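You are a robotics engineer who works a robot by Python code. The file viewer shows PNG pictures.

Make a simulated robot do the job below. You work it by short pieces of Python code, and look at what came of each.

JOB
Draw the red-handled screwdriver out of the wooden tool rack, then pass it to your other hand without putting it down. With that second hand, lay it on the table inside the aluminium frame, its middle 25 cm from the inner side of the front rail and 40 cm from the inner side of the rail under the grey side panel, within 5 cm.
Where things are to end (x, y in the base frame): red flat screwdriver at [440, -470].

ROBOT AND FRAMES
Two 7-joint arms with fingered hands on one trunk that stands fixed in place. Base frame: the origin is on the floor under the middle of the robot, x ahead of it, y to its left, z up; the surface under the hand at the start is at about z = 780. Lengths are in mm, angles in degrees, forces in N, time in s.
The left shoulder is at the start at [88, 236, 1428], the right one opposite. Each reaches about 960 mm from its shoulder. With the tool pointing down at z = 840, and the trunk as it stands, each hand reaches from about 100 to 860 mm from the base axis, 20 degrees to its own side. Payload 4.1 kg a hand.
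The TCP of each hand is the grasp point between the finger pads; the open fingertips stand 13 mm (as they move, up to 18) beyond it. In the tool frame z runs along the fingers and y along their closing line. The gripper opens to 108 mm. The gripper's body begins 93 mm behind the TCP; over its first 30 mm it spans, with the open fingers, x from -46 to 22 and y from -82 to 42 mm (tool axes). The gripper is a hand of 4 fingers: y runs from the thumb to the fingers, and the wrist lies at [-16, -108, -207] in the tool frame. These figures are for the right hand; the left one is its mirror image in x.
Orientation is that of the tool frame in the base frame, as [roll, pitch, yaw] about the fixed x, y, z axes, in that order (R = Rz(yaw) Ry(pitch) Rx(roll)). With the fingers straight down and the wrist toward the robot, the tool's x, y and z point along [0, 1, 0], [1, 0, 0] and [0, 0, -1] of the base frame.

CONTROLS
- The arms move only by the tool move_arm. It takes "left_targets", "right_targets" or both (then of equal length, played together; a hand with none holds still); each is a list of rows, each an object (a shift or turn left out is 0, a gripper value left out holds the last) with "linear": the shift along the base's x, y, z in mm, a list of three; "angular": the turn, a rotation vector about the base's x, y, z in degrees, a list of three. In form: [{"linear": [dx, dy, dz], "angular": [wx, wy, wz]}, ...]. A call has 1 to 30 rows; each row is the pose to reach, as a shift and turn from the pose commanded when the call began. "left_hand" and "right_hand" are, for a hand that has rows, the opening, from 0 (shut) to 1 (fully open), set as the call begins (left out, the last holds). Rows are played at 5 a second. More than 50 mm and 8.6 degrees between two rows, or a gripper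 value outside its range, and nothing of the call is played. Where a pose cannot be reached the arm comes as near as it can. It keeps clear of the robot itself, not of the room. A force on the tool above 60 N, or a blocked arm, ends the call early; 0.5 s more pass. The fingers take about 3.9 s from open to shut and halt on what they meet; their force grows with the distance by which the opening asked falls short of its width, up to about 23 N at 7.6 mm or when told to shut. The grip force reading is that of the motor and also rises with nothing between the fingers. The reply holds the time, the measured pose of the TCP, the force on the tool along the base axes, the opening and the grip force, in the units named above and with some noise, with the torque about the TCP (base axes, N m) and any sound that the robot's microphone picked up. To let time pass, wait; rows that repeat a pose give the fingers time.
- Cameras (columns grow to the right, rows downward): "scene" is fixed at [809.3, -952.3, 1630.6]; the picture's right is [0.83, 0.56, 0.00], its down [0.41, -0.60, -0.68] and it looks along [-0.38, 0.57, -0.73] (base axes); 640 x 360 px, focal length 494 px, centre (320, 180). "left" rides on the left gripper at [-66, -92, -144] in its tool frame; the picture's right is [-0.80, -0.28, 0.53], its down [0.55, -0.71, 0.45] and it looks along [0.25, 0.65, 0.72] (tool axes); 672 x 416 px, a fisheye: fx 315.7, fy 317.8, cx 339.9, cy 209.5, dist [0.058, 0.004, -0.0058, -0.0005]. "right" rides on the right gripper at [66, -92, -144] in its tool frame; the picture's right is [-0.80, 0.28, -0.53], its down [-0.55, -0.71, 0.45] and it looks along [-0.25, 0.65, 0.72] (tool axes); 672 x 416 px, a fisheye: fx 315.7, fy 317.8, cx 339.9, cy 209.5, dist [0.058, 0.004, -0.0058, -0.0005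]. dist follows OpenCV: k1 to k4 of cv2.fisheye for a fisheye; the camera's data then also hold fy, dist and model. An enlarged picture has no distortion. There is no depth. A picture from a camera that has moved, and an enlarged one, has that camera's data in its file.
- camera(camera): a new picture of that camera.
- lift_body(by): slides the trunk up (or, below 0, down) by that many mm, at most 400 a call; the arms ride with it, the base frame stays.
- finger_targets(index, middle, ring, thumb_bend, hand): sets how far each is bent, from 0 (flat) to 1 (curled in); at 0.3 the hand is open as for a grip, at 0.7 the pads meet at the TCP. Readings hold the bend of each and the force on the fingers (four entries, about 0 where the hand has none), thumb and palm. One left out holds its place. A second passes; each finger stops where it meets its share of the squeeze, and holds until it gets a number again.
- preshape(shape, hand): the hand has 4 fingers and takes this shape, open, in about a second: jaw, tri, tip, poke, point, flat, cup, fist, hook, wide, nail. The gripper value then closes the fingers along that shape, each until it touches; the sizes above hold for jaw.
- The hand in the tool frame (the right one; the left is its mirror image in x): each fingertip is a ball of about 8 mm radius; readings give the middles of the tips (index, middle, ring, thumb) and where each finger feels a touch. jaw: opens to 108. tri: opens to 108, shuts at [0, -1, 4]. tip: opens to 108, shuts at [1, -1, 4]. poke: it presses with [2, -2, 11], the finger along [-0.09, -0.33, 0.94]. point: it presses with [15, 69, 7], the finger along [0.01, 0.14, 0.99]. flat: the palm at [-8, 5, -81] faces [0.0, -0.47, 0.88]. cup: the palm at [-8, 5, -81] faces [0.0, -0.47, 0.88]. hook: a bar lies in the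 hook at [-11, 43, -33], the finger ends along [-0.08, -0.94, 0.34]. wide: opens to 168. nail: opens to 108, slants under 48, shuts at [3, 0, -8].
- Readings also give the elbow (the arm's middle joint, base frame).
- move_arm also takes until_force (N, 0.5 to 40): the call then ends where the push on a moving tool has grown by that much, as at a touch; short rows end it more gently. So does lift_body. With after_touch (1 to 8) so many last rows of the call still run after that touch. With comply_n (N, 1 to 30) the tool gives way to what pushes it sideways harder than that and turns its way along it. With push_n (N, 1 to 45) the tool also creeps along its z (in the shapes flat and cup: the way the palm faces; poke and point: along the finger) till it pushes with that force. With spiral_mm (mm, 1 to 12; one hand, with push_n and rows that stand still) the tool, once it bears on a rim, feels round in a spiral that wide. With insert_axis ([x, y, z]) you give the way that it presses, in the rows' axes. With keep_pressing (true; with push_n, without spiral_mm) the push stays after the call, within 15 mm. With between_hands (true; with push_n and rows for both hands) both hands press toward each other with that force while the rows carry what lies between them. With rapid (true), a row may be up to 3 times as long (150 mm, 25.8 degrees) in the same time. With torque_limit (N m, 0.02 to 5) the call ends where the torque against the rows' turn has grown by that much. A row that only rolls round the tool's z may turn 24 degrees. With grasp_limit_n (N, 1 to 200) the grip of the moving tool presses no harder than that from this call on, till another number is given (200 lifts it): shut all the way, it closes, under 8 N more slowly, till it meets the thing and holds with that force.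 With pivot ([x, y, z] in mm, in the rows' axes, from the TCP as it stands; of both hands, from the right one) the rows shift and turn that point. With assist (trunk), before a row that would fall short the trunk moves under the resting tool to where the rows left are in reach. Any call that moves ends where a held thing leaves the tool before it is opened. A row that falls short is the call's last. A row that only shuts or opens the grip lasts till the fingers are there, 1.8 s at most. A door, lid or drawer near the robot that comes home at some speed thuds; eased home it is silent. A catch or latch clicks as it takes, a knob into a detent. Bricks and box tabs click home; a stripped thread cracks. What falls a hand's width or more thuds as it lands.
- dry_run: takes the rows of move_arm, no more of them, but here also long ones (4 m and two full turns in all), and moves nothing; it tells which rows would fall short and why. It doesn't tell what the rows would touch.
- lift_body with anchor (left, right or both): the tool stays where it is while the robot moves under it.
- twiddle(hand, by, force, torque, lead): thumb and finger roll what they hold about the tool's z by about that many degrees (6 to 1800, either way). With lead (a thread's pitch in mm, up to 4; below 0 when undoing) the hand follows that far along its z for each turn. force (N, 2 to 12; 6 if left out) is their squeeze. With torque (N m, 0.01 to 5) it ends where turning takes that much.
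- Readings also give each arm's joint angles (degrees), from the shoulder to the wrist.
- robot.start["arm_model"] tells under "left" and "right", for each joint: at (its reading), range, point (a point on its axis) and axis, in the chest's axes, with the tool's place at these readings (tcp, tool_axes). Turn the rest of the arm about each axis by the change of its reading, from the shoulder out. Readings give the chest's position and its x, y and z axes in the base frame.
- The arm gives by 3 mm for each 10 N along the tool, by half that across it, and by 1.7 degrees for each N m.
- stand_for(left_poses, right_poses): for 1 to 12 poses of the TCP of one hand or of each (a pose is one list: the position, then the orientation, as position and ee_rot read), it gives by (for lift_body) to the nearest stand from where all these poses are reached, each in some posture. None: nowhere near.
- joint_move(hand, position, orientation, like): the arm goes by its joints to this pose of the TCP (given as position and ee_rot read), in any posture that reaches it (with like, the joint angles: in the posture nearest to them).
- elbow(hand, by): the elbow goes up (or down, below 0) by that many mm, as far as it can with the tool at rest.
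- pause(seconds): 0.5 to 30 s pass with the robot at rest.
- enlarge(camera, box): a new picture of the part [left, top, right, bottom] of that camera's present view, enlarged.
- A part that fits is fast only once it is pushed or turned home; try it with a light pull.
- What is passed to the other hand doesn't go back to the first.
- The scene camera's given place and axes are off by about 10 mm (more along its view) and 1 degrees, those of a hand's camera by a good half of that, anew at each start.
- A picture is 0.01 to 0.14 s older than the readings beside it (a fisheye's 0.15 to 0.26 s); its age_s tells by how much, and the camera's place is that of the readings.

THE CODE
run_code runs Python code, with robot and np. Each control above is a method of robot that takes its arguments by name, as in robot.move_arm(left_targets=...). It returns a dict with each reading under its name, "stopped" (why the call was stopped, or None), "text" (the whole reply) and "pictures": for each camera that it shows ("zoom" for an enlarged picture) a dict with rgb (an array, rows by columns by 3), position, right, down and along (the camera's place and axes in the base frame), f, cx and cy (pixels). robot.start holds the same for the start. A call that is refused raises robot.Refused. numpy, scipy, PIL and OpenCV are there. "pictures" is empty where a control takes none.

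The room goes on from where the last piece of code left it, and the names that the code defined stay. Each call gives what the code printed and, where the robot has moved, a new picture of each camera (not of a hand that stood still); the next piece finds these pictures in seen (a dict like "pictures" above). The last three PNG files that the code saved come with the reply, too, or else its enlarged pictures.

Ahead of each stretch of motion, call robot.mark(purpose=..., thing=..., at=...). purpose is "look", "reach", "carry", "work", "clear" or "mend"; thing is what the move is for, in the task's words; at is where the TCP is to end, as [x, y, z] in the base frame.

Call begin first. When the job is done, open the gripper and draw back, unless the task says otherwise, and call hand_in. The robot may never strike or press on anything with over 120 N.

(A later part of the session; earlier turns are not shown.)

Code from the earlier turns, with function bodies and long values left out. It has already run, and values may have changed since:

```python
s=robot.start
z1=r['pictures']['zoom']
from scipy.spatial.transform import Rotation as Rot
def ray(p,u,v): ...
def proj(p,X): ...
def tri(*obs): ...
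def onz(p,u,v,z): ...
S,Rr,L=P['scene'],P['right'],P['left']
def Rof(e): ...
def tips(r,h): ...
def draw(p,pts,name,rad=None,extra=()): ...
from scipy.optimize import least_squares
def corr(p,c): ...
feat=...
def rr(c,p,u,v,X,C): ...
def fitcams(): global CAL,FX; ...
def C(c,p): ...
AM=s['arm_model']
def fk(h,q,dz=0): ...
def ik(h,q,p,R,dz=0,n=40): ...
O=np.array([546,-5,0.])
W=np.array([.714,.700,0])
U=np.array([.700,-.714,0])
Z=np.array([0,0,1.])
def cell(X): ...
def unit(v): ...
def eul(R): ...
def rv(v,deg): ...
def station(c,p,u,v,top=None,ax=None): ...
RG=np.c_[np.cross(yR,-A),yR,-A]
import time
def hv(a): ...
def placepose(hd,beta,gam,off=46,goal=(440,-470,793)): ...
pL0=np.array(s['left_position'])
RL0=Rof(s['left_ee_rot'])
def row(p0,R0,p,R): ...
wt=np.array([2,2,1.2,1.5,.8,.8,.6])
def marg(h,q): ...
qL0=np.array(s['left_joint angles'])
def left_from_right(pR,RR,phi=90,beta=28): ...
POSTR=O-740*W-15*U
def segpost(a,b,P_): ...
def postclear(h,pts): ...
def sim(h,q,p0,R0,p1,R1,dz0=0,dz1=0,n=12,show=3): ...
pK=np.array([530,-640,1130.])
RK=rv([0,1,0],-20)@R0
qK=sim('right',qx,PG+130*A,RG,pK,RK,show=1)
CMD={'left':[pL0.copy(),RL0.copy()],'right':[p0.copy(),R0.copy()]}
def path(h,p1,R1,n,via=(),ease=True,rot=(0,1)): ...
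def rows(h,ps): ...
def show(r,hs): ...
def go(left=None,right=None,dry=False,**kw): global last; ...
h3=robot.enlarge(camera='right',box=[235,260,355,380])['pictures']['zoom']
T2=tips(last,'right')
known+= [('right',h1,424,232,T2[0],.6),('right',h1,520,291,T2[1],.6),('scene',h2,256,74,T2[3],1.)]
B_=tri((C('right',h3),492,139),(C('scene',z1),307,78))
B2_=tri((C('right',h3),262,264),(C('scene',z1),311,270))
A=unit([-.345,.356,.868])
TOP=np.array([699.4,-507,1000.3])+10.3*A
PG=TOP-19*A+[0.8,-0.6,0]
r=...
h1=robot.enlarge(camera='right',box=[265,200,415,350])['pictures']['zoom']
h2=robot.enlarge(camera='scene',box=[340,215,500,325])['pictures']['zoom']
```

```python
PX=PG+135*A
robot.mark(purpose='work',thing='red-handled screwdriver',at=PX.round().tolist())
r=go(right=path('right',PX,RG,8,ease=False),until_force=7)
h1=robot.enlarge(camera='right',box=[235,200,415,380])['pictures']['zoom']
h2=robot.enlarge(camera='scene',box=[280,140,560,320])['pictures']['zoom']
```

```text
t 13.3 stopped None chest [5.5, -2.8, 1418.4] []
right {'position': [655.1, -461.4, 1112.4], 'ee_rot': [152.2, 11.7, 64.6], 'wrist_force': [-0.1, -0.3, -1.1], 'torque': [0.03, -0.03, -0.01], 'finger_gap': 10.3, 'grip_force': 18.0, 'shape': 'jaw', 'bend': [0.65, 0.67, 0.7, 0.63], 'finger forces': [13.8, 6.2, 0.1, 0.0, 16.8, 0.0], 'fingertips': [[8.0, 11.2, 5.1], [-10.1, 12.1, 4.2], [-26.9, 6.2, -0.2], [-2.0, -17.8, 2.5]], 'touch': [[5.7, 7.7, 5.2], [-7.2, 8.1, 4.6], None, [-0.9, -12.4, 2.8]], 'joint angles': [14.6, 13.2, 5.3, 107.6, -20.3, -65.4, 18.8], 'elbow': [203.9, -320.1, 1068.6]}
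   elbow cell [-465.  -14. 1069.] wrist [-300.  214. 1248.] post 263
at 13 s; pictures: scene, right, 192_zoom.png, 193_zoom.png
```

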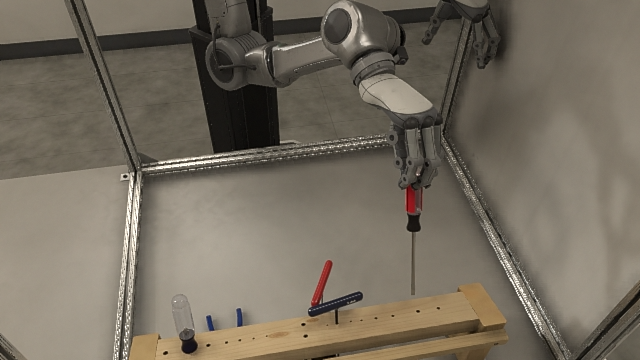

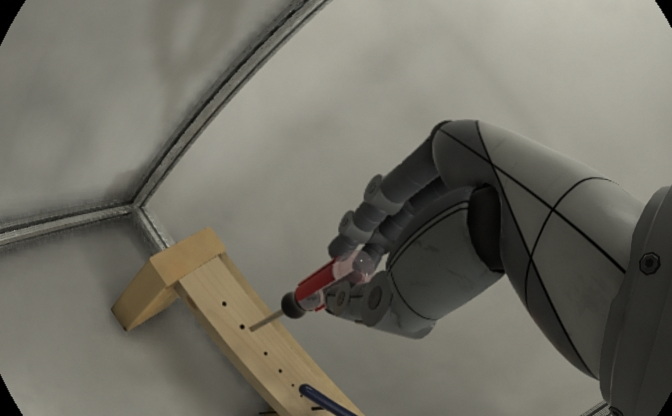

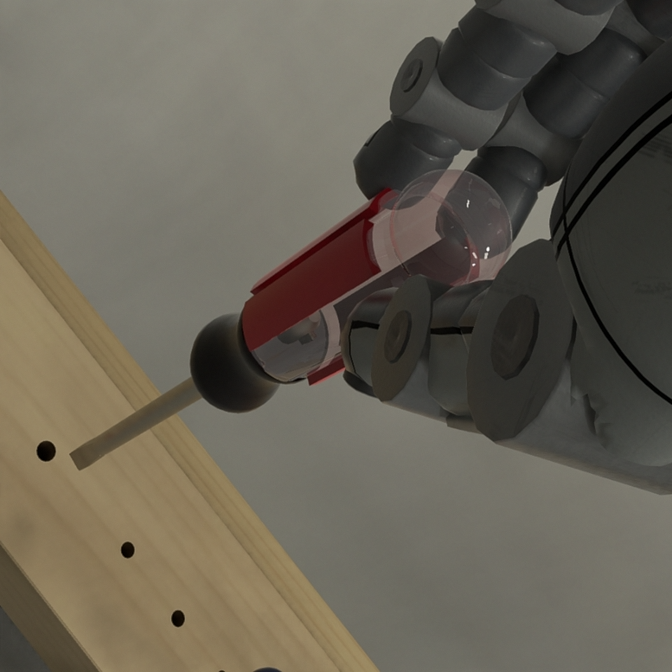

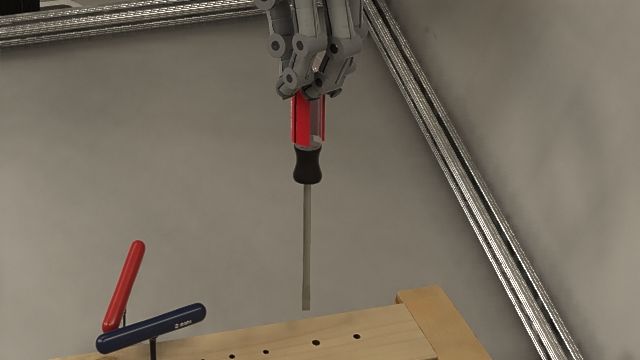

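```python
def intool(r,h,X): return (Rof(r[h+'_ee_rot']).T@(np.array(X)-r[h+'_position'])).round(1)
for n,a_,b_ in (('tip',(76,461),(305.5,310)),('bulb',(241,362),(307,173))):
    X,e=tri((C('right',h1),*a_),(C('scene',h2),*b_));print(n,X,e,intool(last,'right',X))
def onplane(r,h,p,u,v,axis,val):
    o,d=ray(p,u,v);R=Rof(r[h+'_ee_rot']);o=R.T@(o-r[h+'_position']);d=R.T@d
    return (o+d*(val-o[axis])/d[axis]).round(1)
print('ball',onplane(last,'right',C('right',h1),452,231,2,-8.7))
sr=C('right',seen['right'])
print('DIP',onplane(last,'right',C('right',h1),412,76,0,16),'PIP',onplane(last,'right',sr,371,187,0,18),'MCP',onplane(last,'right',sr,462,150,0,12),'thIP',onplane(last,'right',C('right',h1),398,335,0,7),'thMCP',onplane(last,'right',C('right',h1),514,334,0,9))
qx=np.array(last['right_joint angles'])
AM['right']['range'][1][0]=13
BETA=20;SR=19;SL=58
def left_from_right(pR,RR,phi=90,beta=20):
    d=RR[:,2];f=np.radians(phi);n=-(np.cos(f)*RR[:,0]+np.sin(f)*RR[:,1]);b=np.radians(beta)
    x=np.cos(b)*d-np.sin(b)*n;z=np.sin(b)*d+np.cos(b)*n
    return pR+(SL-SR)*d-4*z,np.c_[x,np.cross(z,x),z]
for hd in (-20,-28,-36):
  pl,RL=placepose(hd,20,12,off=47,goal=(440,-466,793));out=[]
  for dz in (200,230,260,290):
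    t=robot.dry_run(left_targets=[row(pL0,RL0,[400,-300,1100],RL),row(pL0,RL0,pl+[0,0,dz],RL)],right_targets=[row(*CMD['right'],pK+[0,-100,0],RK)]*2)['text'];out.append('ok' if 'every row' in t else t[:130])
  print(hd,(pl+RL@[16,-108,-207]).round(),out)
pP,RP=placepose(-30,20,12,off=47,goal=(440,-466,793+285))
def simq(h,q,p0,R0,p1,R1,n=8):
    w=Rot.from_matrix(R1@R0.T).as_rotvec();pc=1e9;em=0;q0=q
    for i in range(1,n+1):
        q,e=ik(h,q,p0+(p1-p0)*i/n,Rot.from_rotvec(w*i/n).as_matrix()@R0,n=6);em=max(em,e)
        if i>=n//2: pc=min(pc,postclear(h,fk(h,q)[2]))
    return q,pc,em,np.linalg.norm(wt*(q-q0))
def Rright(hd,pitch,roll):
    d=np.cos(np.radians(pitch))*hv(hd)-np.sin(np.radians(pitch))*Z;y=rv(d,-roll)@unit(Z-(Z@d)*d)
    return np.c_[np.cross(y,d),y,d]
def ev(x,v=False):
    pR=x[:3];RR=Rright(*x[3:6]);pl,Rl=left_from_right(pR,RR,x[6])
    a=simq('right',qx,PX,RG,pR,RR);b=simq('left',qL0,pL0,RL0,pl,Rl);c=simq('left',b[0],pl,Rl,pP,RP);d=simq('right',a[0],pR,RR,pK,RK)
    cost=a[3]+b[3]+c[3]+d[3]+3*max(0,150-a[1])+3*max(0,135-b[1])+3*max(0,125-d[1])+5*(a[2]+b[2])+3*marg('left',b[0]).sum()+2*max(0,1020-(pR+191*RR[:,2])[2])+3*max(0,a[0][3]-128)
    if v: print(x.round(),round(cost),[(k[0].round(),round(k[1]),round(k[2],1),round(k[3])) for k in(a,b,c,d)])
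    return cost
rng=np.random.default_rng(0);x=np.array([530,-420,1130,0,35,20,85.]);best=ev(x,True);t0=time.time()
while time.time()-t0<35:
    y=x+rng.normal(size=7)*[15,15,15,6,6,8,5]*rng.choice([.5,1]);y[6]=np.clip(y[6],70,100);c=ev(y)
    if c<best:x,best=y,c
ev(x,True)
```

```text
tip [ 713.8 -530.4  943.4] [0.1, 0.1] [ -2.1  -7.6 191.6]
bulb [ 676.9 -488.3 1044.7] [0.4, 0.4] [-0.9 -4.7 75.9]
ball [ 0.7 -3.8 -8.7]
DIP [16.  20.7 -7.3] PIP [ 18.   31.8 -31.5] MCP [ 12.   13.4 -92.7] thIP [  7.  -27.5 -13.5] thMCP [  9.  -37.7 -47. ]
-20 [ 394. -293.  966.] ["left hand would fall short: row 2 (row 2: the arm would meet the robot's body; short by 19.0 mm and 0.0 degrees; the last pose is ", "left hand would fall short: row 2 (row 2: the arm would meet the robot's body; short by 11.0 mm and 0.0 degrees; the last pose is ", 'ok', 'ok']
-28 [ 418. -288.  966.] ["left hand would fall short: row 2 (row 2: the arm would meet the robot's body; short by 10.0 mm and 0.0 degrees; the last pose is ", 'ok', 'ok', 'ok']
-36 [ 443. -286.  966.] ["left hand would fall short: row 2 (row 2: the arm would meet the robot's body; short by 9.0 mm and 0.0 degrees; the last pose is i", 'ok', 'ok', 'ok']
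[ 530. -420. 1130.    0.   35.   20.   85.] 1387 [(array([-20.,  39.,   0., 123.,  17.,  -7.,   4.]), 39, np.float64(0.0), 106), (array([ 80., -13., -68.,  44., 105., -33., -23.]), 62, np.float64(0.3), 166), (array([ 85., -11., -93.,  75.,  70., -20., -11.]), 110, np.float64(0.0), 64), (array([-22.,  78.,   5., 106.,  56., -22.,  23.]), 0, np.float64(0.1), 91)]
[ 443. -273. 1064.   24.   13.   -4.   70.] 808 [(array([-27.,  23., -15., 109.,   3.,  37.,  18.]), 150, np.float64(2.5), 123), (array([ 64.,  12., -91., 103.,   9., -53.,  65.]), 133, np.float64(0.0), 53), (array([  97.,  -13., -111.,   71.,   38.,    2.,   38.]), 104, np.float64(0.1), 111), (array([-24.,  88.,  -6., 103.,  35.,  -8.,  51.]), 4, np.float64(0.2), 139)]
at 13 s; pictures: scene
```

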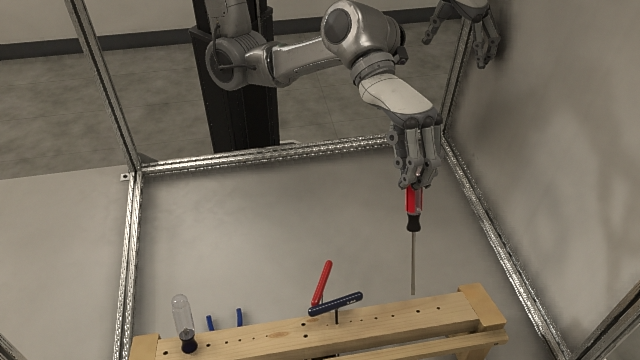

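```python
pP,RP=placepose(-24,20,12,off=47,goal=(440,-466,793+290))
qP=sim('left',qL0,pL0,RL0,pP,RP,show=1)
SOL={}
for phi in (90,75):
  def res(x):
    qr,ql,qk=x[:7],x[7:14],x[14:]
    pR,RR,ptr,_=fk('right',qr);pl,Rl,ptl,_=fk('left',ql);p2,R2=left_from_right(pR,RR,phi);pk,Rk,ptk,_=fk('right',qk)
    tip=pR+192*RR[:,2]
    return np.r_[(p2-pl)*10,np.degrees(Rot.from_matrix(R2@Rl.T).as_rotvec())*30,wt*(qr-qx)*1.2,wt*(qr-qk),wt*(ql-qL0),wt*(ql-qP),8*marg('right',qr)*[1,.3,1,1,1,1,1],8*marg('right',qk),8*marg('left',ql),
       3*max(0,1000-tip[2]),3*max(0,170-postclear('right',ptr)),3*max(0,160-postclear('right',ptk)),3*max(0,140-postclear('left',ptl)),3*max(0,ptr[5][2]-1310),3*max(0,ptk[5][2]-1320),3*max(0,1290-ptk[5][2]),3*max(0,ptl[5][2]-1320),
       2*max(0,pk[1]+640),2*max(0,ptk[5][1]+600),2*max(0,380-ptk[5][0]),2*max(0,1120-pk[2]),5*max(0,-70-qk[5])]
  sol=least_squares(res,np.r_[qx,(qL0+qP)/2,qK]);qr,ql,qk=sol.x[:7],sol.x[7:14],sol.x[14:]
  pR,RR,ptr,_=fk('right',qr);pl,Rl,ptl,_=fk('left',ql);pk,Rk,ptk,_=fk('right',qk)
  SOL[phi]=(qr,ql,qk)
  print('PHI',phi,qr.round(),ql.round(),qk.round(),sol.cost);print(pR.round(),cell(pR),RR.round(2).T,eul(RR));print(pl.round(),Rl.round(2).T);print('park',pk.round(),Rk.round(2).T)
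  print('post',postclear('right',ptr),postclear('left',ptl),postclear('right',ptk), 'scene px',proj(C('scene',S),pl))
  sim('right',qx,PX,RG,pR,RR);sim('right',qr,pR,RR,pk,Rk,show=1);sim('right',qk,pk,Rk,pk,Rk,0,-270,show=2);q=sim('left',qL0,pL0,RL0,pl,Rl);sim('left',q,pl,Rl,pP,RP,show=2)
  print(robot.dry_run(left_targets=[row(pL0,RL0,pl,Rl)])['text'])
```

```text
left move 394 turn 114
   [  92.  -12. -104.   75.   43.  -12.   29.] err 0.0 elbow [ -72. -118. 1380.] wrist [-299.  105. 1256.] post 133
PHI 90 [ -6.  16.  10.  93. -27.  63.  35.] [ 61.  -1. -71.  93.   2. -64.  37.] [ 10.  34.  35.  90. -22.  36.  26.] 19328.33207489497
[ 524. -331. 1180.] [-243.  217. 1180.] [[-0.36  0.85 -0.39]
 [-0.25  0.32  0.91]
 [ 0.9   0.43  0.1 ]] [83.88, 23.07, 113.0]
[ 557. -313. 1187.] [[ 0.76  0.51  0.41]
 [ 0.36 -0.85  0.39]
 [ 0.54 -0.15 -0.83]]
park [ 566. -639. 1432.] [[ 0.39  0.78 -0.49]
 [-0.1   0.56  0.82]
 [ 0.91 -0.27  0.3 ]]
post 166.5642283444787 132.09979189832606 158.98014672377127 scene px [407.83819058  62.68755072]
right move 200 turn 94
   [ -3.  16.   3. 117. -10. -28.  16.] err 0.0 elbow [-575.  -83. 1051.] wrist [-388.  165. 1181.] post 178
   [-13.  25.  -1. 112.  -1.  15.  14.] err 0.0 elbow [-658.  -91. 1075.] wrist [-444.  167. 1114.] post 112
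   [-10.  34.  -9.  99.  -0.  56.  12.] err 0.0 elbow [-675.  -41. 1099.] wrist [-448.  207. 1067.] post 70
right move 400 turn 46
   [ 11.  33.  37.  90. -26.  38.  28.] err 0.0 elbow [-589.   60. 1119.] wrist [-573.  349. 1290.] post 168
right move 0 turn 0
   [ 14.  48.  33.  94. -22.  22.  36.] err 0.0 elbow [-630.  116. 1054.] wrist [-573.  349. 1290.] post 153
   [ 21.  64.  29.  91. -19.  13.  45.] err 0.0 elbow [-658.  164. 1022.] wrist [-573.  349. 1290.] post 150
left move 248 turn 70
   [ 65.  13. -80. 107.  16. -91.  83.] err 0.0 elbow [  81. -240. 1264.] wrist [-166.  -11. 1305.] post 117
   [ 72.   9. -85. 102.  11. -77.  73.] err 0.0 elbow [  66. -206. 1302.] wrist [-199.    7. 1312.] post 110
   [ 79.   6. -89.  95.   7. -59.  63.] err 0.0 elbow [  46. -177. 1340.] wrist [-216.   37. 1322.] post 94
left move 233 turn 50
   [ 83.   0. -95.  89.  15. -37.  53.] err 0.0 elbow [  11. -155. 1350.] wrist [-248.   57. 1290.] post 99
   [  94.  -12. -107.   73.   34.   -8.   41.] err 0.0 elbow [ -77. -115. 1391.] wrist [-299.  105. 1256.] post 134
left hand would fall short: row 1 (row 1: the arm would meet the other arm; short by 51.0 mm and 14.0 degrees; the last pose is in reach with the trunk moved by -50.0 mm; with assist the robot looks for a place from which the rows are in reach)
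left fingertips at the last pose, as now bent (base frame): [[572.0, -369.0, 1206.0], [587.0, -359.0, 1213.0], [599.0, -350.0, 1224.0], [540.0, -257.0, 1166.0]]
PHI 75 [  8.  26.  34. 116.  94. -94. -41.] [ 56.  -1. -70.  89.  16. -58.  91.] [ 11.  35.  42. 105.  64. -70. -53.] 17543.325312546585
[ 511. -365. 1155.] [-277.  232. 1155.] [[-0.84  0.53  0.05]
 [ 0.46  0.67  0.58]
 [ 0.28  0.52 -0.81]] [144.18, -2.75, 147.67]
[ 522. -343. 1127.] [[ 0.34  0.75 -0.56]
 [ 0.93 -0.34  0.11]
 [-0.11 -0.56 -0.82]]
park [ 586. -638. 1205.] [[-0.25  0.88 -0.41]
 [ 0.72  0.45  0.52]
 [ 0.64 -0.17 -0.75]]
post 168.772835555565 131.78966951071274 159.9290045652755 scene px [375.44427926  95.46442221]
right move 181 turn 85
   [  4.  27.   7. 122.  21. -60.   5.] err 0.0 elbow [-5.870e+02 -1.000e+00  1.082e+03] wrist [-398.  220. 1258.] post 153
   [ -5.  45.  12. 124.  68. -50. -16.] err 0.0 elbow [-696.   30. 1150.] wrist [-462.  254. 1262.] post 62
   [ -3.  51.  16. 115. 111. -63. -47.] err 0.0 elbow [-709.   59. 1185.] wrist [-476.  301. 1259.] post 71
right move 288 turn 49
   [ 12.  33.  44. 105.  62. -72. -54.] err 0.0 elbow [-588.   67. 1124.] wrist [-583.  356. 1310.] post 171
right move 0 turn 0
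   [ 18.  46.  43. 108.  64. -79. -40.] err 0.0 elbow [-609.  126. 1056.] wrist [-583.  356. 1310.] post 171
   [ 29.  59.  40. 103.  68. -85. -31.] err 0.0 elbow [-613.  181. 1016.] wrist [-583.  356. 1310.] post 182
left move 262 turn 41
   [ 57.  11. -72. 106.  20. -89.  92.] err 0.0 elbow [  67. -261. 1221.] wrist [-141.   -4. 1299.] post 114
   [ 57.   6. -71.  99.  18. -75.  92.] err 0.0 elbow [  36. -241. 1212.] wrist [-165.   21. 1292.] post 121
   [ 56.  -1. -70.  89.  16. -58.  91.] err 0.0 elbow [  -4. -220. 1206.] wrist [-190.   56. 1276.] post 131
left move 168 turn 98
   [ 70.  -2. -87.  84.  23. -34.  64.] err 0.0 elbow [ 1.000e+00 -1.770e+02  1.276e+03] wrist [-230.   73. 1256.] post 115
   [  94.  -12. -107.   73.   34.   -8.   41.] err 0.0 elbow [ -77. -115. 1391.] wrist [-299.  105. 1256.] post 134
left hand would fall short: row 1 (row 1: the arm would meet the other arm; short by 38.0 mm and 6.0 degrees; the last pose is in reach with the trunk moved by -200.0 mm; with assist the robot looks for a place from which the rows are in reach)
left fingertips at the last pose, as now bent (base frame): [[574.0, -372.0, 1137.0], [580.0, -357.0, 1126.0], [588.0, -342.0, 1119.0], [465.0, -317.0, 1116.0]]
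at 13 s; pictures: scene
```

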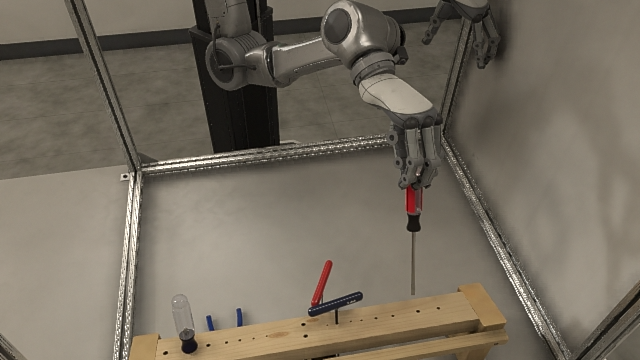

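```python
np.set_printoptions(suppress=True)
def handcaps(h,yf,yt,yr):
    cs=[]
    for x,y,dz,nm in((9,yf,0,'i'),(-10,yf,0,'m'),(-28,yr,-4,'r')):
        k=y-12;tipc=[x,y,4+dz];dip=[x,22+.8*k,-9+dz];pip=[x,32+.45*k,-33+dz];mcp=[x*.9-2,14,-90]
        cs+=[(nm+'1',tipc,dip,9),(nm+'2',dip,pip,10),(nm+'3',pip,mcp,11)]
    k=yt-18
    cs+=[('t1',[-2,-yt,2.5],[-2,-27.5-.85*k,-14],10),('t2',[-2,-27.5-.85*k,-14],[-2,-38-.6*k,-47],12),('t3',[-2,-38-.6*k,-55],[0,-30,-105],20),
         ('p1',[8,12,-92],[-35,12,-92],17),('p2',[0,5,-100],[-16,-60,-150],26),('p3',[-30,5,-100],[-16,-60,-150],24),('w',[-16,-70,-160],[-16,-108,-207],48),('cam',[70,-102,-155],[40,-110,-180],32)]
    m=np.array([-1 if h=='left' else 1,1,1])
    return [(n,np.array(a)*m,np.array(b)*m,r) for n,a,b,r in cs]
def hh(pR,RR,cr,pl,Rl,cl,k=3):
    out=[];t=np.linspace(0,1,12)[:,None]
    for n,a,b,r in cr:
        X=pR+(a+(b-a)*t)@RR.T
        for n2,a2,b2,r2 in cl:
            Y=pl+(a2+(b2-a2)*t)@Rl.T
            out.append((round(float(np.linalg.norm(X[:,None]-Y[None],axis=2).min()-r-r2),1),'R'+n,'L'+n2))
    return sorted(out)[:k]
qr,ql,qk=SOL[75];pH,RH=fk('right',qr)[:2]
for phi in (60,75,90):
    pl,Rl=left_from_right(pH+RH@[0,-4,0],RH,phi)
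    print(phi,'open L',hh(pH,RH,handcaps('right',12,18,6),pl,Rl,handcaps('left',33,33,33)),'\n  shut',hh(pH,RH,handcaps('right',12,18,6),pl,Rl,handcaps('left',18,18,8)),'\n  open R',hh(pH,RH,handcaps('right',25,25,25),pl,Rl,handcaps('left',18,18,8)))
    print(robot.dry_run(left_targets=[row(pL0,RL0,pL0,RL0),row(pL0,RL0,pl-60*Rl[:,2],Rl),row(pL0,RL0,pl,Rl)],right_targets=[row(*CMD['right'],pH,RH)]*3)['text'].split('\n')[0])
for t in np.linspace(0,1,9):
    p,R,pts,_=fk('right',qx+(qr-qx)*t);print(round(t,2),'tcp',cell(p),'tip',cell(p+R@[-2,-8,192]),'elbow',cell(pts[3]),round(postclear('right',pts)))
```

```text
60 open L [(11.9, 'Rm1', 'Li2'), (12.3, 'Rr1', 'Li1'), (12.3, 'Rr1', 'Li2')] 
  shut [(5.0, 'Rm1', 'Li2'), (6.3, 'Rm1', 'Li1'), (10.9, 'Rr1', 'Li2')] 
  open R [(0.3, 'Rm1', 'Li2'), (1.4, 'Rm1', 'Li3'), (6.1, 'Rr1', 'Li2')]
every row is in reach
75 open L [(9.4, 'Rr1', 'Li2'), (10.4, 'Rr1', 'Li1'), (13.5, 'Rm1', 'Li2')] 
  shut [(6.1, 'Rm1', 'Li2'), (7.9, 'Rm1', 'Li1'), (7.9, 'Rr1', 'Li2')] 
  open R [(1.0, 'Rr1', 'Li3'), (1.6, 'Rr1', 'Li2'), (2.9, 'Rm1', 'Li3')]
every row is in reach
90 open L [(8.0, 'Rr1', 'Li2'), (10.3, 'Rr1', 'Li1'), (11.2, 'Rr1', 'Li3')] 
  shut [(5.3, 'Rr1', 'Li2'), (8.1, 'Rr1', 'Li1'), (8.5, 'Rm1', 'Li2')] 
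  open R [(-1.3, 'Rr1', 'Li3'), (0.3, 'Rr1', 'Li2'), (6.7, 'Rm1', 'Li3')]
every row is in reach
0.0 tcp [-244.  399. 1117.] tip [-250.  490.  947.] elbow [-468.  -13. 1067.] 263
0.12 tcp [-254.  393. 1088.] tip [-251.  460.  908.] elbow [-481.   -8. 1068.] 254
0.25 tcp [-259.  381. 1069.] tip [-244.  425.  883.] elbow [-495.   -4. 1070.] 244
0.38 tcp [-260.  364. 1061.] tip [-233.  388.  872.] elbow [-508.    1. 1072.] 232
0.5 tcp [-260.  343. 1063.] tip [-219.  351.  875.] elbow [-521.    5. 1074.] 219
0.62 tcp [-259.  319. 1075.] tip [-205.  313.  890.] elbow [-535.    9. 1077.] 207
0.75 tcp [-261.  292. 1095.] tip [-192.  277.  917.] elbow [-548.   12. 1081.] 194
0.88 tcp [-267.  263. 1123.] tip [-182.  240.  952.] elbow [-561.   15. 1085.] 181
1.0 tcp [-277.  232. 1155.] tip [-175.  203.  995.] elbow [-574.   18. 1089.] 169
at 13 s; pictures: scene
```

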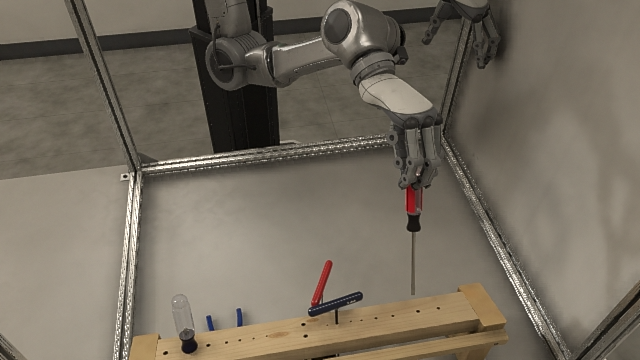

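```python
pH=np.array([512,-367,1152.]);RH=Rof(eul(RH))
wv=Rot.from_matrix(RH@RG.T).as_rotvec()
pM=PX+0.38*(pH-PX)+[0,0,12];RM=Rot.from_rotvec(wv*0.28).as_matrix()@RG
qm=sim('right',qx,PX,RG,pM,RM,show=1)
for t in np.linspace(0,1,5):
    p,R,pts,_=fk('right',qm+(qr-qm)*t);print(round(t,2),'tcp',cell(p),'tip',cell(p+R@[-2,-8,192]),'elbow',cell(pts[3]),round(postclear('right',pts)))
assert postclear('right',fk('right',qm)[2])>145
robot.mark(purpose='carry',thing='red-handled screwdriver',at=pH.round().tolist())
r=go(right=path('right',pM,RM,6))
if not r['stopped'] and r['right_finger_gap']>7:
    r=robot.joint_move(hand='right',position=pH.tolist(),orientation=eul(RH),like=qr.round(1).tolist());last=r;CMD['right']=[pH,RH];show(r,['right'])
```

```text
right move 72 turn 24
   [  5.  24.   7. 124.  13. -65.   7.] err 0.0 elbow [-569.   -8. 1075.] wrist [-388.  201. 1272.] post 171
0.0 tcp [-255.  340. 1138.] tip [-215.  414.  966.] elbow [-569.   -8. 1075.] 171
0.25 tcp [-261.  326. 1110.] tip [-216.  365.  927.] elbow [-570.   -0. 1078.] 171
0.5 tcp [-263.  299. 1103.] tip [-206.  309.  920.] elbow [-571.    6. 1082.] 170
0.75 tcp [-267.  267. 1120.] tip [-190.  253.  944.] elbow [-573.   13. 1085.] 169
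1.0 tcp [-277.  232. 1155.] tip [-175.  203.  995.] elbow [-574.   18. 1089.] 169
t 15.0 stopped None chest [4.8, -2.4, 1418.3] []
right {'position': [600.3, -425.5, 1139.2], 'ee_rot': [152.1, 6.8, 87.9], 'wrist_force': [1.0, -0.7, -1.5], 'torque': [-0.01, -0.01, 0.0], 'finger_gap': 10.3, 'grip_force': 18.1, 'shape': 'jaw', 'bend': [0.65, 0.67, 0.7, 0.63], 'finger forces': [13.8, 6.0, 0.1, 0.1, 16.5, 0.1], 'fingertips': [[8.0, 11.2, 5.1], [-10.1, 12.1, 4.2], [-26.9, 6.2, -0.2], [-2.0, -17.8, 2.5]], 'touch': [[5.2, 7.9, 5.2], [-7.2, 7.9, 4.0], None, [-1.0, -13.2, 2.1]], 'joint angles': [4.5, 23.6, 6.9, 125.7, 12.7, -65.9, 7.1], 'elbow': [132.0, -396.6, 1073.5]}
   elbow cell [-570.  -10. 1074.] wrist [-389.  194. 1276.] post 172
t 16.9 stopped stopped (right hand): the arm was blocked (forearm on something outside); the commanded pose is now the measured one chest [5.6, -1.8, 1418.5] []
right {'position': [566.6, -391.9, 1100.5], 'ee_rot': [147.6, 1.8, 123.4], 'wrist_force': [0.0, 0.1, -0.7], 'torque': [0.02, -0.02, 0.0], 'finger_gap': 9.9, 'grip_force': 17.9, 'shape': 'jaw', 'bend': [0.65, 0.67, 0.7, 0.63], 'finger forces': [10.7, 4.6, 0.0, 0.0, 16.1, 0.0], 'fingertips': [[10.6, 13.0, 4.4], [-10.1, 12.1, 4.2], [-26.9, 6.2, -0.2], [-2.0, -17.8, 2.5]], 'touch': [[8.6, 8.1, 5.0], [-6.6, 7.8, 4.3], None, [0.6, -13.6, 2.4]], 'joint angles': [-3.0, 33.7, 16.3, 119.7, 71.4, -57.8, -31.5], 'elbow': [79.8, -459.8, 1102.1]}
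   elbow cell [-651.   -2. 1102.] wrist [-460.  260. 1220.] post 90
at 17 s; pictures: scene, right
```

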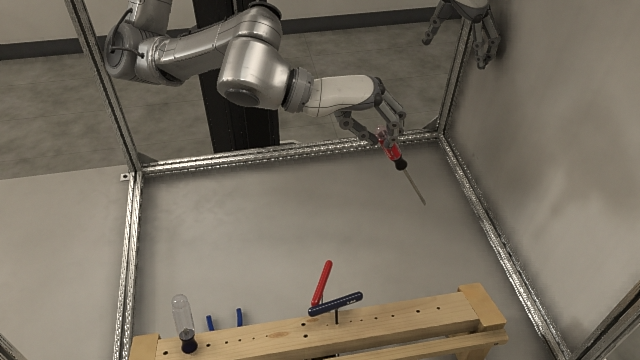

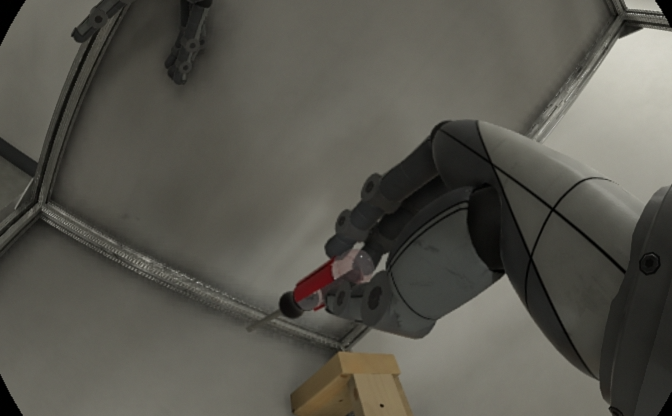

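```python
CMD['right']=[np.array(last['right_position']),Rof(last['right_ee_rot'])]
print(last['text'])
e1=robot.enlarge(camera='scene',box=[60,0,300,190])['pictures']['zoom']
q=np.array(last['right_joint angles']);pts=fk('right',q)[2]
draw(C('scene',e1),[last['right_elbow'],pts[4],pts[5]]+[POSTR+[0,0,z] for z in(810,900,1000,1100,1200)],'e1')
def swivel(h,q,deg,dz=0):
    p,R,pts,_=fk(h,q,dz);q=np.array(q,float)
    for _ in range(int(abs(deg))):
        P_,R_,pts,ax=fk(h,q,dz);J=np.vstack([np.cross(ax,P_-pts).T/300,ax.T]);n=np.linalg.svd(J)[2][-1]
        sw=unit(pts[5]-pts[1]);e=pts[3]-pts[1];e-=sw*(e@sw);v=np.cross(ax[:3],pts[3]-pts[:3]).T@n[:3]
        rate=np.cross(sw,e)@v/(e@e);q=q+n*np.sign(deg)/rate;q,_e=ik(h,q,p,R,dz)
    return q
for dg in (-40,-30,-20,-10,0,10,20,30,40):
    q2=swivel('right',q,dg);pts=fk('right',q2)[2];print(dg,q2.round(),cell(pts[3]),round(postclear('right',pts)))
sr=C('right',seen['right']);o,d=ray(sr,621,14);X=o+d*((O-o)@W)/(d@W);print('top corner',cell(X))
```

```text
time: 16.9
left_position: [555.3, -84.9, 1088.3]
left_ee_rot: [-179.9, -0.1, 90.1]
left_wrist_force: [0.7, 0.5, -0.3]
left_torque: [-0.02, -0.02, 0.0]
left_finger_gap: 107.5
left_grip_force: 0.1
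left_shape: jaw
left_bend: [0.3, 0.3, 0.3, 0.3]
left_finger forces: [0.0, 0.0, 0.0, 0.0, 0.0, 0.0]
left_fingertips: [[-8.1, 60.8, 3.7], [9.8, 61.1, 4.2], [27.5, 62.0, 0.0], [6.6, -60.8, 2.4]]
left_joint angles: [57.2, 16.7, -73.0, 110.4, 22.0, -101.8, 92.1]
left_elbow: [411.6, 264.1, 1228.8]
right_position: [566.6, -391.9, 1100.5]
right_ee_rot: [147.6, 1.8, 123.4]
right_wrist_force: [0.0, 0.1, -0.7]
right_torque: [0.02, -0.02, 0.0]
right_finger_gap: 9.9
right_grip_force: 17.9
right_shape: jaw
right_bend: [0.65, 0.67, 0.7, 0.63]
right_finger forces: [10.7, 4.6, 0.0, 0.0, 16.1, 0.0]
right_fingertips: [[10.6, 13.0, 4.4], [-10.1, 12.1, 4.2], [-26.9, 6.2, -0.2], [-2.0, -17.8, 2.5]]
right_touch: [[8.6, 8.1, 5.0], [-6.6, 7.8, 4.3], -, [0.6, -13.6, 2.4]]
right_joint angles: [-3.0, 33.7, 16.3, 119.7, 71.4, -57.8, -31.5]
right_elbow: [79.8, -459.8, 1102.1]
the right forearm leant on something, up to 26 N
trunk travel left (down, up): [-926.0, 14.0]
chest position: [5.6, -1.8, 1418.5]
chest axes: [[1.0, 0.0001, -0.0041], [-0.0001, 1.0, 0.001], [0.0041, -0.001, 1.0]]
stops so far: 1
stopped (right hand): the arm was blocked (forearm on something outside); the commanded pose is now the measured one
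e1 [241.2 104.4]
e1 [300.8 114.6]
e1 [444.7 137.3]
e1 [228.5 313.2]
e1 [207.5 257.9]
e1 [180.9 188. ]
e1 [150.2 107.1]
e1 [114.3  12.4]
-40 [ -8.  64.  -7. 120.  75. -22. -17.] [-748.   74. 1246.] 54
-30 [ -8.  56.  -0. 120.  75. -31. -22.] [-735.   53. 1205.] 51
-20 [ -7.  49.   6. 120.  75. -40. -25.] [-714.   34. 1167.] 52
-10 [ -5.  41.  11. 120.  73. -49. -28.] [-685.   15. 1133.] 62
0 [ -3.  34.  16. 120.  71. -58. -32.] [-651.   -2. 1104.] 90
10 [ -0.  27.  22. 120.  69. -66. -35.] [-611.  -16. 1082.] 129
20 [  3.  20.  27. 120.  67. -75. -38.] [-567.  -28. 1066.] 174
30 [  7.  14.  33. 120.  64. -83. -41.] [-520.  -37. 1057.] 221
40 [ 11.   9.  37. 120.  61. -88. -44.] [-487.  -40. 1055.] 254
top corner [  -0.  579. 1664.]
at 17 s; pictures: e1.png
```

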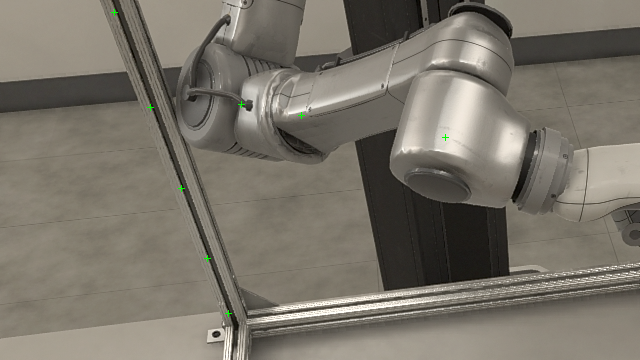

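```python
def cyl(a,b,r,n=16,m=7):
    d=unit(b-a);e=unit(np.cross(d,[.31,.27,.9]));f=np.cross(d,e);an=np.linspace(0,2*np.pi,n,endpoint=False)
    ring=r*(np.cos(an)[:,None]*e+np.sin(an)[:,None]*f)
    return np.vstack([a+(b-a)*t+ring for t in np.linspace(0,1,m)])
def armpts(h,q,dz=0):
    p,R,pts,ax=fk(h,q,dz);sg=1 if h=='left' else -1;a6=sg*ax[5]
    return np.vstack([cyl(pts[1],pts[3],52,m=14),cyl(pts[3]-62*ax[3],pts[3]+62*ax[3],56),cyl(pts[3],pts[4],52),cyl(pts[4],pts[5]+65*a6,45,m=10),cyl(pts[5]-60*a6,pts[5]+115*a6,56),
        cyl(pts[5],p+R@[16*sg,-20,-90],48),cyl(p+R@[-70*sg,-95,-145],p+R@[-60*sg,-125,-185],35)])
def clear(h,q,dz=0):
    X=armpts(h,q,dz)-O;c=np.c_[X@W,X@U,X[:,2]];w0=15 if h=='left' else -740
    dp=np.hypot(np.maximum(0,abs(c[:,0]-w0)-15),np.maximum(0,abs(c[:,1]+15)-15)).min()
    ins=c[c[:,1]>-70]
    return round(dp),round(ins[:,2].min()),round(c[:,2].max())
def simp(h,q,ps,dz=0,v=True):
    cs=[];em=0
    for i,(p,R) in enumerate(ps):
        z_=dz[i] if hasattr(dz,'__len__') else dz
        q,e=ik(h,q,p,R,z_);cs.append(clear(h,q,z_));em=max(em,e)
    if v: print(h,q.round(),'err',round(em,1),'post gap',[c[0] for c in cs],'zmin',min(c[1] for c in cs),'zmax',max(c[2] for c in cs),'elbow',cell(fk(h,q,z_)[2][3]))
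    return q
def line(p0,R0,p1,R1,n=8):
    w=Rot.from_matrix(R1@R0.T).as_rotvec();return [(p0+(p1-p0)*i/n,Rot.from_rotvec(w*i/n).as_matrix()@R0) for i in range(1,n+1)]
qn=np.array(last['right_joint angles']);print('now',clear('right',qn),'start',clear('right',s['right_joint angles']),clear('left',qL0))
pc,Rc=CMD['right']
q1=swivel('right',qn,25);print(q1.round(),cell(fk('right',q1)[2][3]),clear('right',q1))
for pH,yaw,phi in (([515,-365,1150],0,60),([515,-365,1150],10,65),([530,-355,1150],5,62),([500,-345,1130],5,62)):
    pH=np.array(pH,float);RH=rv(Z,yaw)@Rc if yaw else Rc
    print('---',pH,yaw,phi)
    q2=simp('right',q1,line(pc,Rc,pH,RH,4))
    pl,Rl=left_from_right(pH+RH@[0,-4,0],RH,phi);nn=unit(Rl[:,2]-RH[:,2]*(Rl[:,2]@RH[:,2]))
    q3=simp('left',qL0,line(pL0,RL0,pl-60*nn,Rl)+line(pl-60*nn,Rl,pl,Rl,2))
    q4=simp('left',q3,line(pl,Rl,pP,RP))
    print(robot.dry_run(left_targets=[row(pL0,RL0,pl-60*nn,Rl),row(pL0,RL0,pl,Rl)],right_targets=[row(*CMD['right'],pH,RH)]*2)['text'].split('\n')[0])
```

```text
now (0, 1024, 1449) start (0, 1006, 1444) (19, 1152, 1472)
[  5.  17.  30. 120.  65. -79. -39.] [-544.  -33. 1061.] (107, 994, 1438)
--- [ 515. -365. 1150.] 0 60
right [  2.  16.  31. 133.  65. -83. -30.] err 0.2 post gap [105, 101, 98, 95] zmin 989 zmax 1437 elbow [-558.  -49. 1057.]
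left [ 51.   0. -69.  84.  15. -34.  79.] err 0.0 post gap [35, 33, 31, 28, 25, 22, 24, 32, 57, 70] zmin 1114 zmax 1472 elbow [  -3. -246. 1179.]
left [  95.  -12. -109.   72.   29.   -6.   47.] err 0.0 post gap [62, 54, 46, 36, 29, 34, 44, 53] zmin 1111 zmax 1493 elbow [ -79. -115. 1395.]
every row is in reach
--- [ 515. -365. 1150.] 10 65
right [  4.  21.  32. 127.  77. -87. -36.] err 0.0 post gap [100, 92, 84, 77] zmin 995 zmax 1440 elbow [-571.  -21. 1070.]
left [ 51.  -1. -70.  86.   9. -41.  87.] err 0.0 post gap [35, 38, 39, 39, 38, 39, 40, 44, 69, 79] zmin 1117 zmax 1472 elbow [  -9. -244. 1176.]
left [  95.  -13. -109.   72.   27.   -5.   51.] err 0.0 post gap [72, 62, 53, 39, 32, 35, 44, 52] zmin 1112 zmax 1493 elbow [ -80. -114. 1396.]
every row is in reach
--- [ 530. -355. 1150.] 5 62
right [  5.  18.  30. 129.  69. -84. -32.] err 0.0 post gap [105, 102, 99, 96] zmin 994 zmax 1438 elbow [-553.  -30. 1063.]
left [ 51.   1. -68.  84.  13. -36.  82.] err 0.0 post gap [34, 32, 29, 25, 21, 18, 18, 25, 51, 66] zmin 1115 zmax 1472 elbow [   2. -248. 1178.]
left [  95.  -12. -109.   72.   29.   -6.   49.] err 0.0 post gap [60, 54, 46, 37, 28, 32, 43, 52] zmin 1111 zmax 1493 elbow [ -79. -114. 1396.]
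every row is in reach
--- [ 500. -345. 1130.] 5 62
right [ -0.  15.  30. 133.  69. -84. -34.] err 0.2 post gap [103, 99, 94, 90] zmin 986 zmax 1437 elbow [-566.  -66. 1053.]
left [ 47.   2. -71.  88.   8. -37.  85.] err 0.0 post gap [33, 36, 34, 32, 31, 29, 28, 28, 52, 78] zmin 1093 zmax 1472 elbow [  -0. -269. 1158.]
left [  96.  -13. -110.   71.   25.   -5.   53.] err 0.0 post gap [79, 67, 56, 44, 32, 33, 43, 52] zmin 1092 zmax 1493 elbow [ -80. -114. 1397.]
every row is in reach
at 17 s; pictures: scene
```

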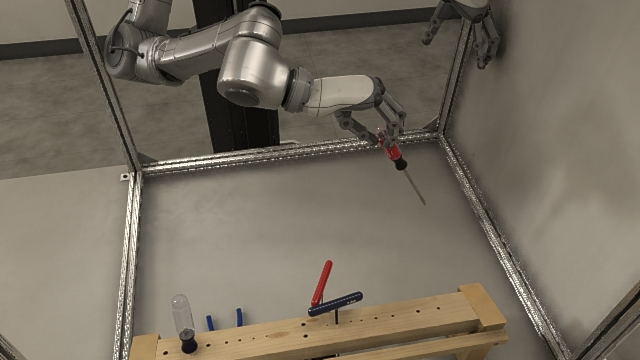

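```python
robot.mark(purpose='mend',thing='right elbow off the frame post',at=pc.round().tolist())
r=robot.elbow(hand='right',by=-38);last=r;show(r,['right']);print([l for l in r['text'].split('\n') if not l.startswith(('left_','right_'))])
```

```text
t 18.0 stopped None chest [4.4, -1.9, 1417.7] []
right {'position': [565.5, -392.9, 1099.4], 'ee_rot': [147.7, 1.6, 123.3], 'wrist_force': [-0.9, 0.7, -1.5], 'torque': [-0.06, 0.03, 0.05], 'finger_gap': 10.0, 'grip_force': 18.1, 'shape': 'jaw', 'bend': [0.65, 0.67, 0.7, 0.63], 'finger forces': [12.8, 5.0, 0.0, 0.1, 16.8, 0.0], 'fingertips': [[9.6, 12.1, 4.9], [-10.1, 12.1, 4.2], [-26.9, 6.2, -0.2], [-2.0, -17.8, 2.5]], 'touch': [[6.5, 7.8, 4.4], [-7.0, 7.9, 3.9], None, [-1.0, -12.6, 3.3]], 'joint angles': [3.3, 20.2, 26.9, 119.6, 66.6, -74.6, -37.3], 'elbow': [119.6, -386.4, 1066.9]}
   elbow cell [-571.  -26. 1067.] wrist [-460.  261. 1220.] post 172
['time: 18.0', 'the right forearm leant on something, up to 6 N', 'trunk travel left (down, up): [-926.0, 14.0]', 'chest position: [4.4, -1.9, 1417.7]', 'chest axes: [[1.0, -0.0001, -0.0032], [0.0001, 1.0, 0.0018], [0.0032, -0.0018, 1.0]]', 'stops so far: 1']
at 18 s; pictures: scene
```

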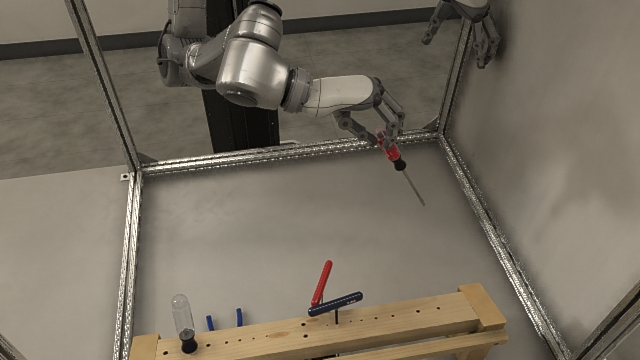

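```python
q1=np.array(last['right_joint angles'])
pH=np.array([518,-367,1148.]);RH=rv(Z,9)@Rc;PHI=68
pl,Rl=left_from_right(pH+RH@[0,-4,0],RH,PHI);nn=unit(Rl[:,2]-RH[:,2]*(Rl[:,2]@RH[:,2]))
pre=pl-45*nn+6*RH[:,2]
N=13
psr=path('right',pH,RH,N);psl=path('left',pre,Rl,N,via=[pL0+[-75,-90,10]])
q2=simp('right',q1,psr);q3=simp('left',qL0,psl)
print('pre',pre,pl)
for (pa,Ra),(pb,Rb) in list(zip(psr,psl))[::2]:
    cs=handcaps('left',61,61,61)
    print(round(max((pb+Rb@x-O)@W+r_ for _,a,b,r_ in cs for x in(a,b))),hh(pa,Ra,handcaps('right',12,18,6)+[('sd',np.array([0,-4,-10]),np.array([-2,-8,192]),12)],pb,Rb,handcaps('left',36,36,36),1))
print(round(max((pL0+RL0@x-O)@W+r_ for _,a,b,r_ in cs for x in(a,b))))
from scipy.spatial import cKDTree
print('arm-arm',cKDTree(armpts('right',q2)).query(armpts('left',q3))[0].min())
go(left=psl,right=psr,dry=True)
```

```text
right [  2.  24.  29. 127.  77. -81. -34.] err 0.1 post gap [80, 78, 75, 72, 69, 66, 63, 60, 57, 55, 53, 51, 50] zmin 997 zmax 1442 elbow [-596.  -17. 1077.]
left [ 55.   6. -69.  90.  21. -39.  82.] err 0.1 post gap [24, 32, 42, 51, 53, 54, 53, 51, 48, 45, 46, 50, 48] zmin 1142 zmax 1472 elbow [  38. -252. 1202.]
pre [ 548.96010584 -314.63498849 1132.67444129] [ 532.29912885 -353.40053157 1115.92199325]
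15 [(217.2, 'Rp1', 'Lcam')]
-15 [(216.3, 'Rcam', 'Lcam')]
-51 [(179.7, 'Rsd', 'Li1')]
-76 [(127.2, 'Ri1', 'Li1')]
-80 [(74.2, 'Ri1', 'Li1')]
-73 [(39.8, 'Ri1', 'Li1')]
-68 [(31.4, 'Rm1', 'Li1')]
24
arm-arm 138.17648700712115
every row is in reach
left fingertips at the last pose, as now bent (base frame): [[595.0, -350.0, 1151.0], [604.0, -339.0, 1139.0], [614.0, -326.0, 1132.0], [499.0, -282.0, 1114.0]]
right fingertips at the last pose, as now bent (base frame): [[520.0, -352.0, 1149.0], [533.0, -367.0, 1151.0], [539.0, -385.0, 1151.0], [508.0, -378.0, 1135.0]]
at 18 s; pictures: scene
```

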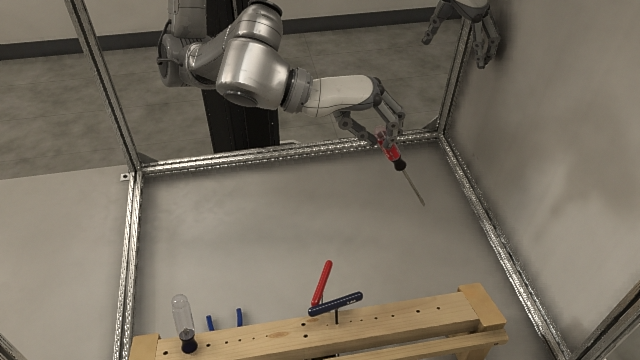

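```python
def extra(r): print([l for l in r['text'].split('\n') if not l.startswith(('left_','right_','chest','time'))])
robot.mark(purpose='carry',thing='red-handled screwdriver, to the other hand',at=pH.round().tolist())
r=go(left=psl,right=psr,left_hand=0.5);extra(r)
print(clear('left',r['left_joint angles']),clear('right',r['right_joint angles']))
k1=robot.enlarge(camera='right',box=[215,180,415,380])['pictures']['zoom']
k2=robot.enlarge(camera='scene',box=[290,50,500,170])['pictures']['zoom']
k3=robot.enlarge(camera='left',box=[270,190,490,410])['pictures']['zoom']
```

```text
t 21.1 stopped None chest [4.7, -3.1, 1418.7] []
left {'position': [548.7, -314.6, 1133.7], 'ee_rot': [162.6, 38.7, 50.2], 'wrist_force': [-0.9, 0.1, 1.2], 'torque': [0.05, 0.01, -0.01], 'finger_gap': 53.7, 'grip_force': 0.1, 'shape': 'jaw', 'bend': [0.5, 0.5, 0.5, 0.5], 'finger forces': [0.0, 0.0, 0.0, 0.0, 0.0, 0.1], 'fingertips': [[-8.1, 35.0, 4.3], [10.1, 33.9, 3.9], [27.9, 35.2, 0.0], [3.2, -35.0, 3.5]], 'joint angles': [54.4, 6.9, -69.3, 91.4, 19.9, -40.2, 82.1], 'elbow': [393.7, 205.3, 1201.2]}
   elbow cell [  38. -257. 1201.] wrist [-117.   42. 1254.] post 90
right {'position': [517.7, -369.8, 1148.4], 'ee_rot': [147.9, 1.6, 132.1], 'wrist_force': [0.4, 0.1, -0.8], 'torque': [-0.04, 0.01, 0.01], 'finger_gap': 10.0, 'grip_force': 18.2, 'shape': 'jaw', 'bend': [0.65, 0.67, 0.7, 0.63], 'finger forces': [12.7, 4.7, 0.1, 0.0, 16.7, 0.0], 'fingertips': [[9.6, 12.1, 4.9], [-10.1, 12.1, 4.2], [-26.9, 6.2, -0.2], [-2.0, -17.8, 2.5]], 'touch': [[7.7, 8.1, 4.8], [-6.7, 7.9, 4.5], None, [-0.6, -13.2, 3.4]], 'joint angles': [0.9, 24.7, 29.2, 127.8, 77.2, -80.8, -33.6], 'elbow': [102.2, -413.7, 1078.0]}
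   elbow cell [-603.  -19. 1078.] wrist [-478.  240. 1268.] post 139
["left joints allow a turn about the tool's z of: [110.0, -70.0]", "right joints allow a turn about the tool's z of: [120.0, -190.0]", 'trunk travel left (down, up): [-926.0, 14.0]', 'stops so far: 1']
(50, 1144, 1469) (44, 1004, 1442)
at 21 s; pictures: scene, right, left, 229_zoom.png, 230_zoom.png, 231_zoom.png
```

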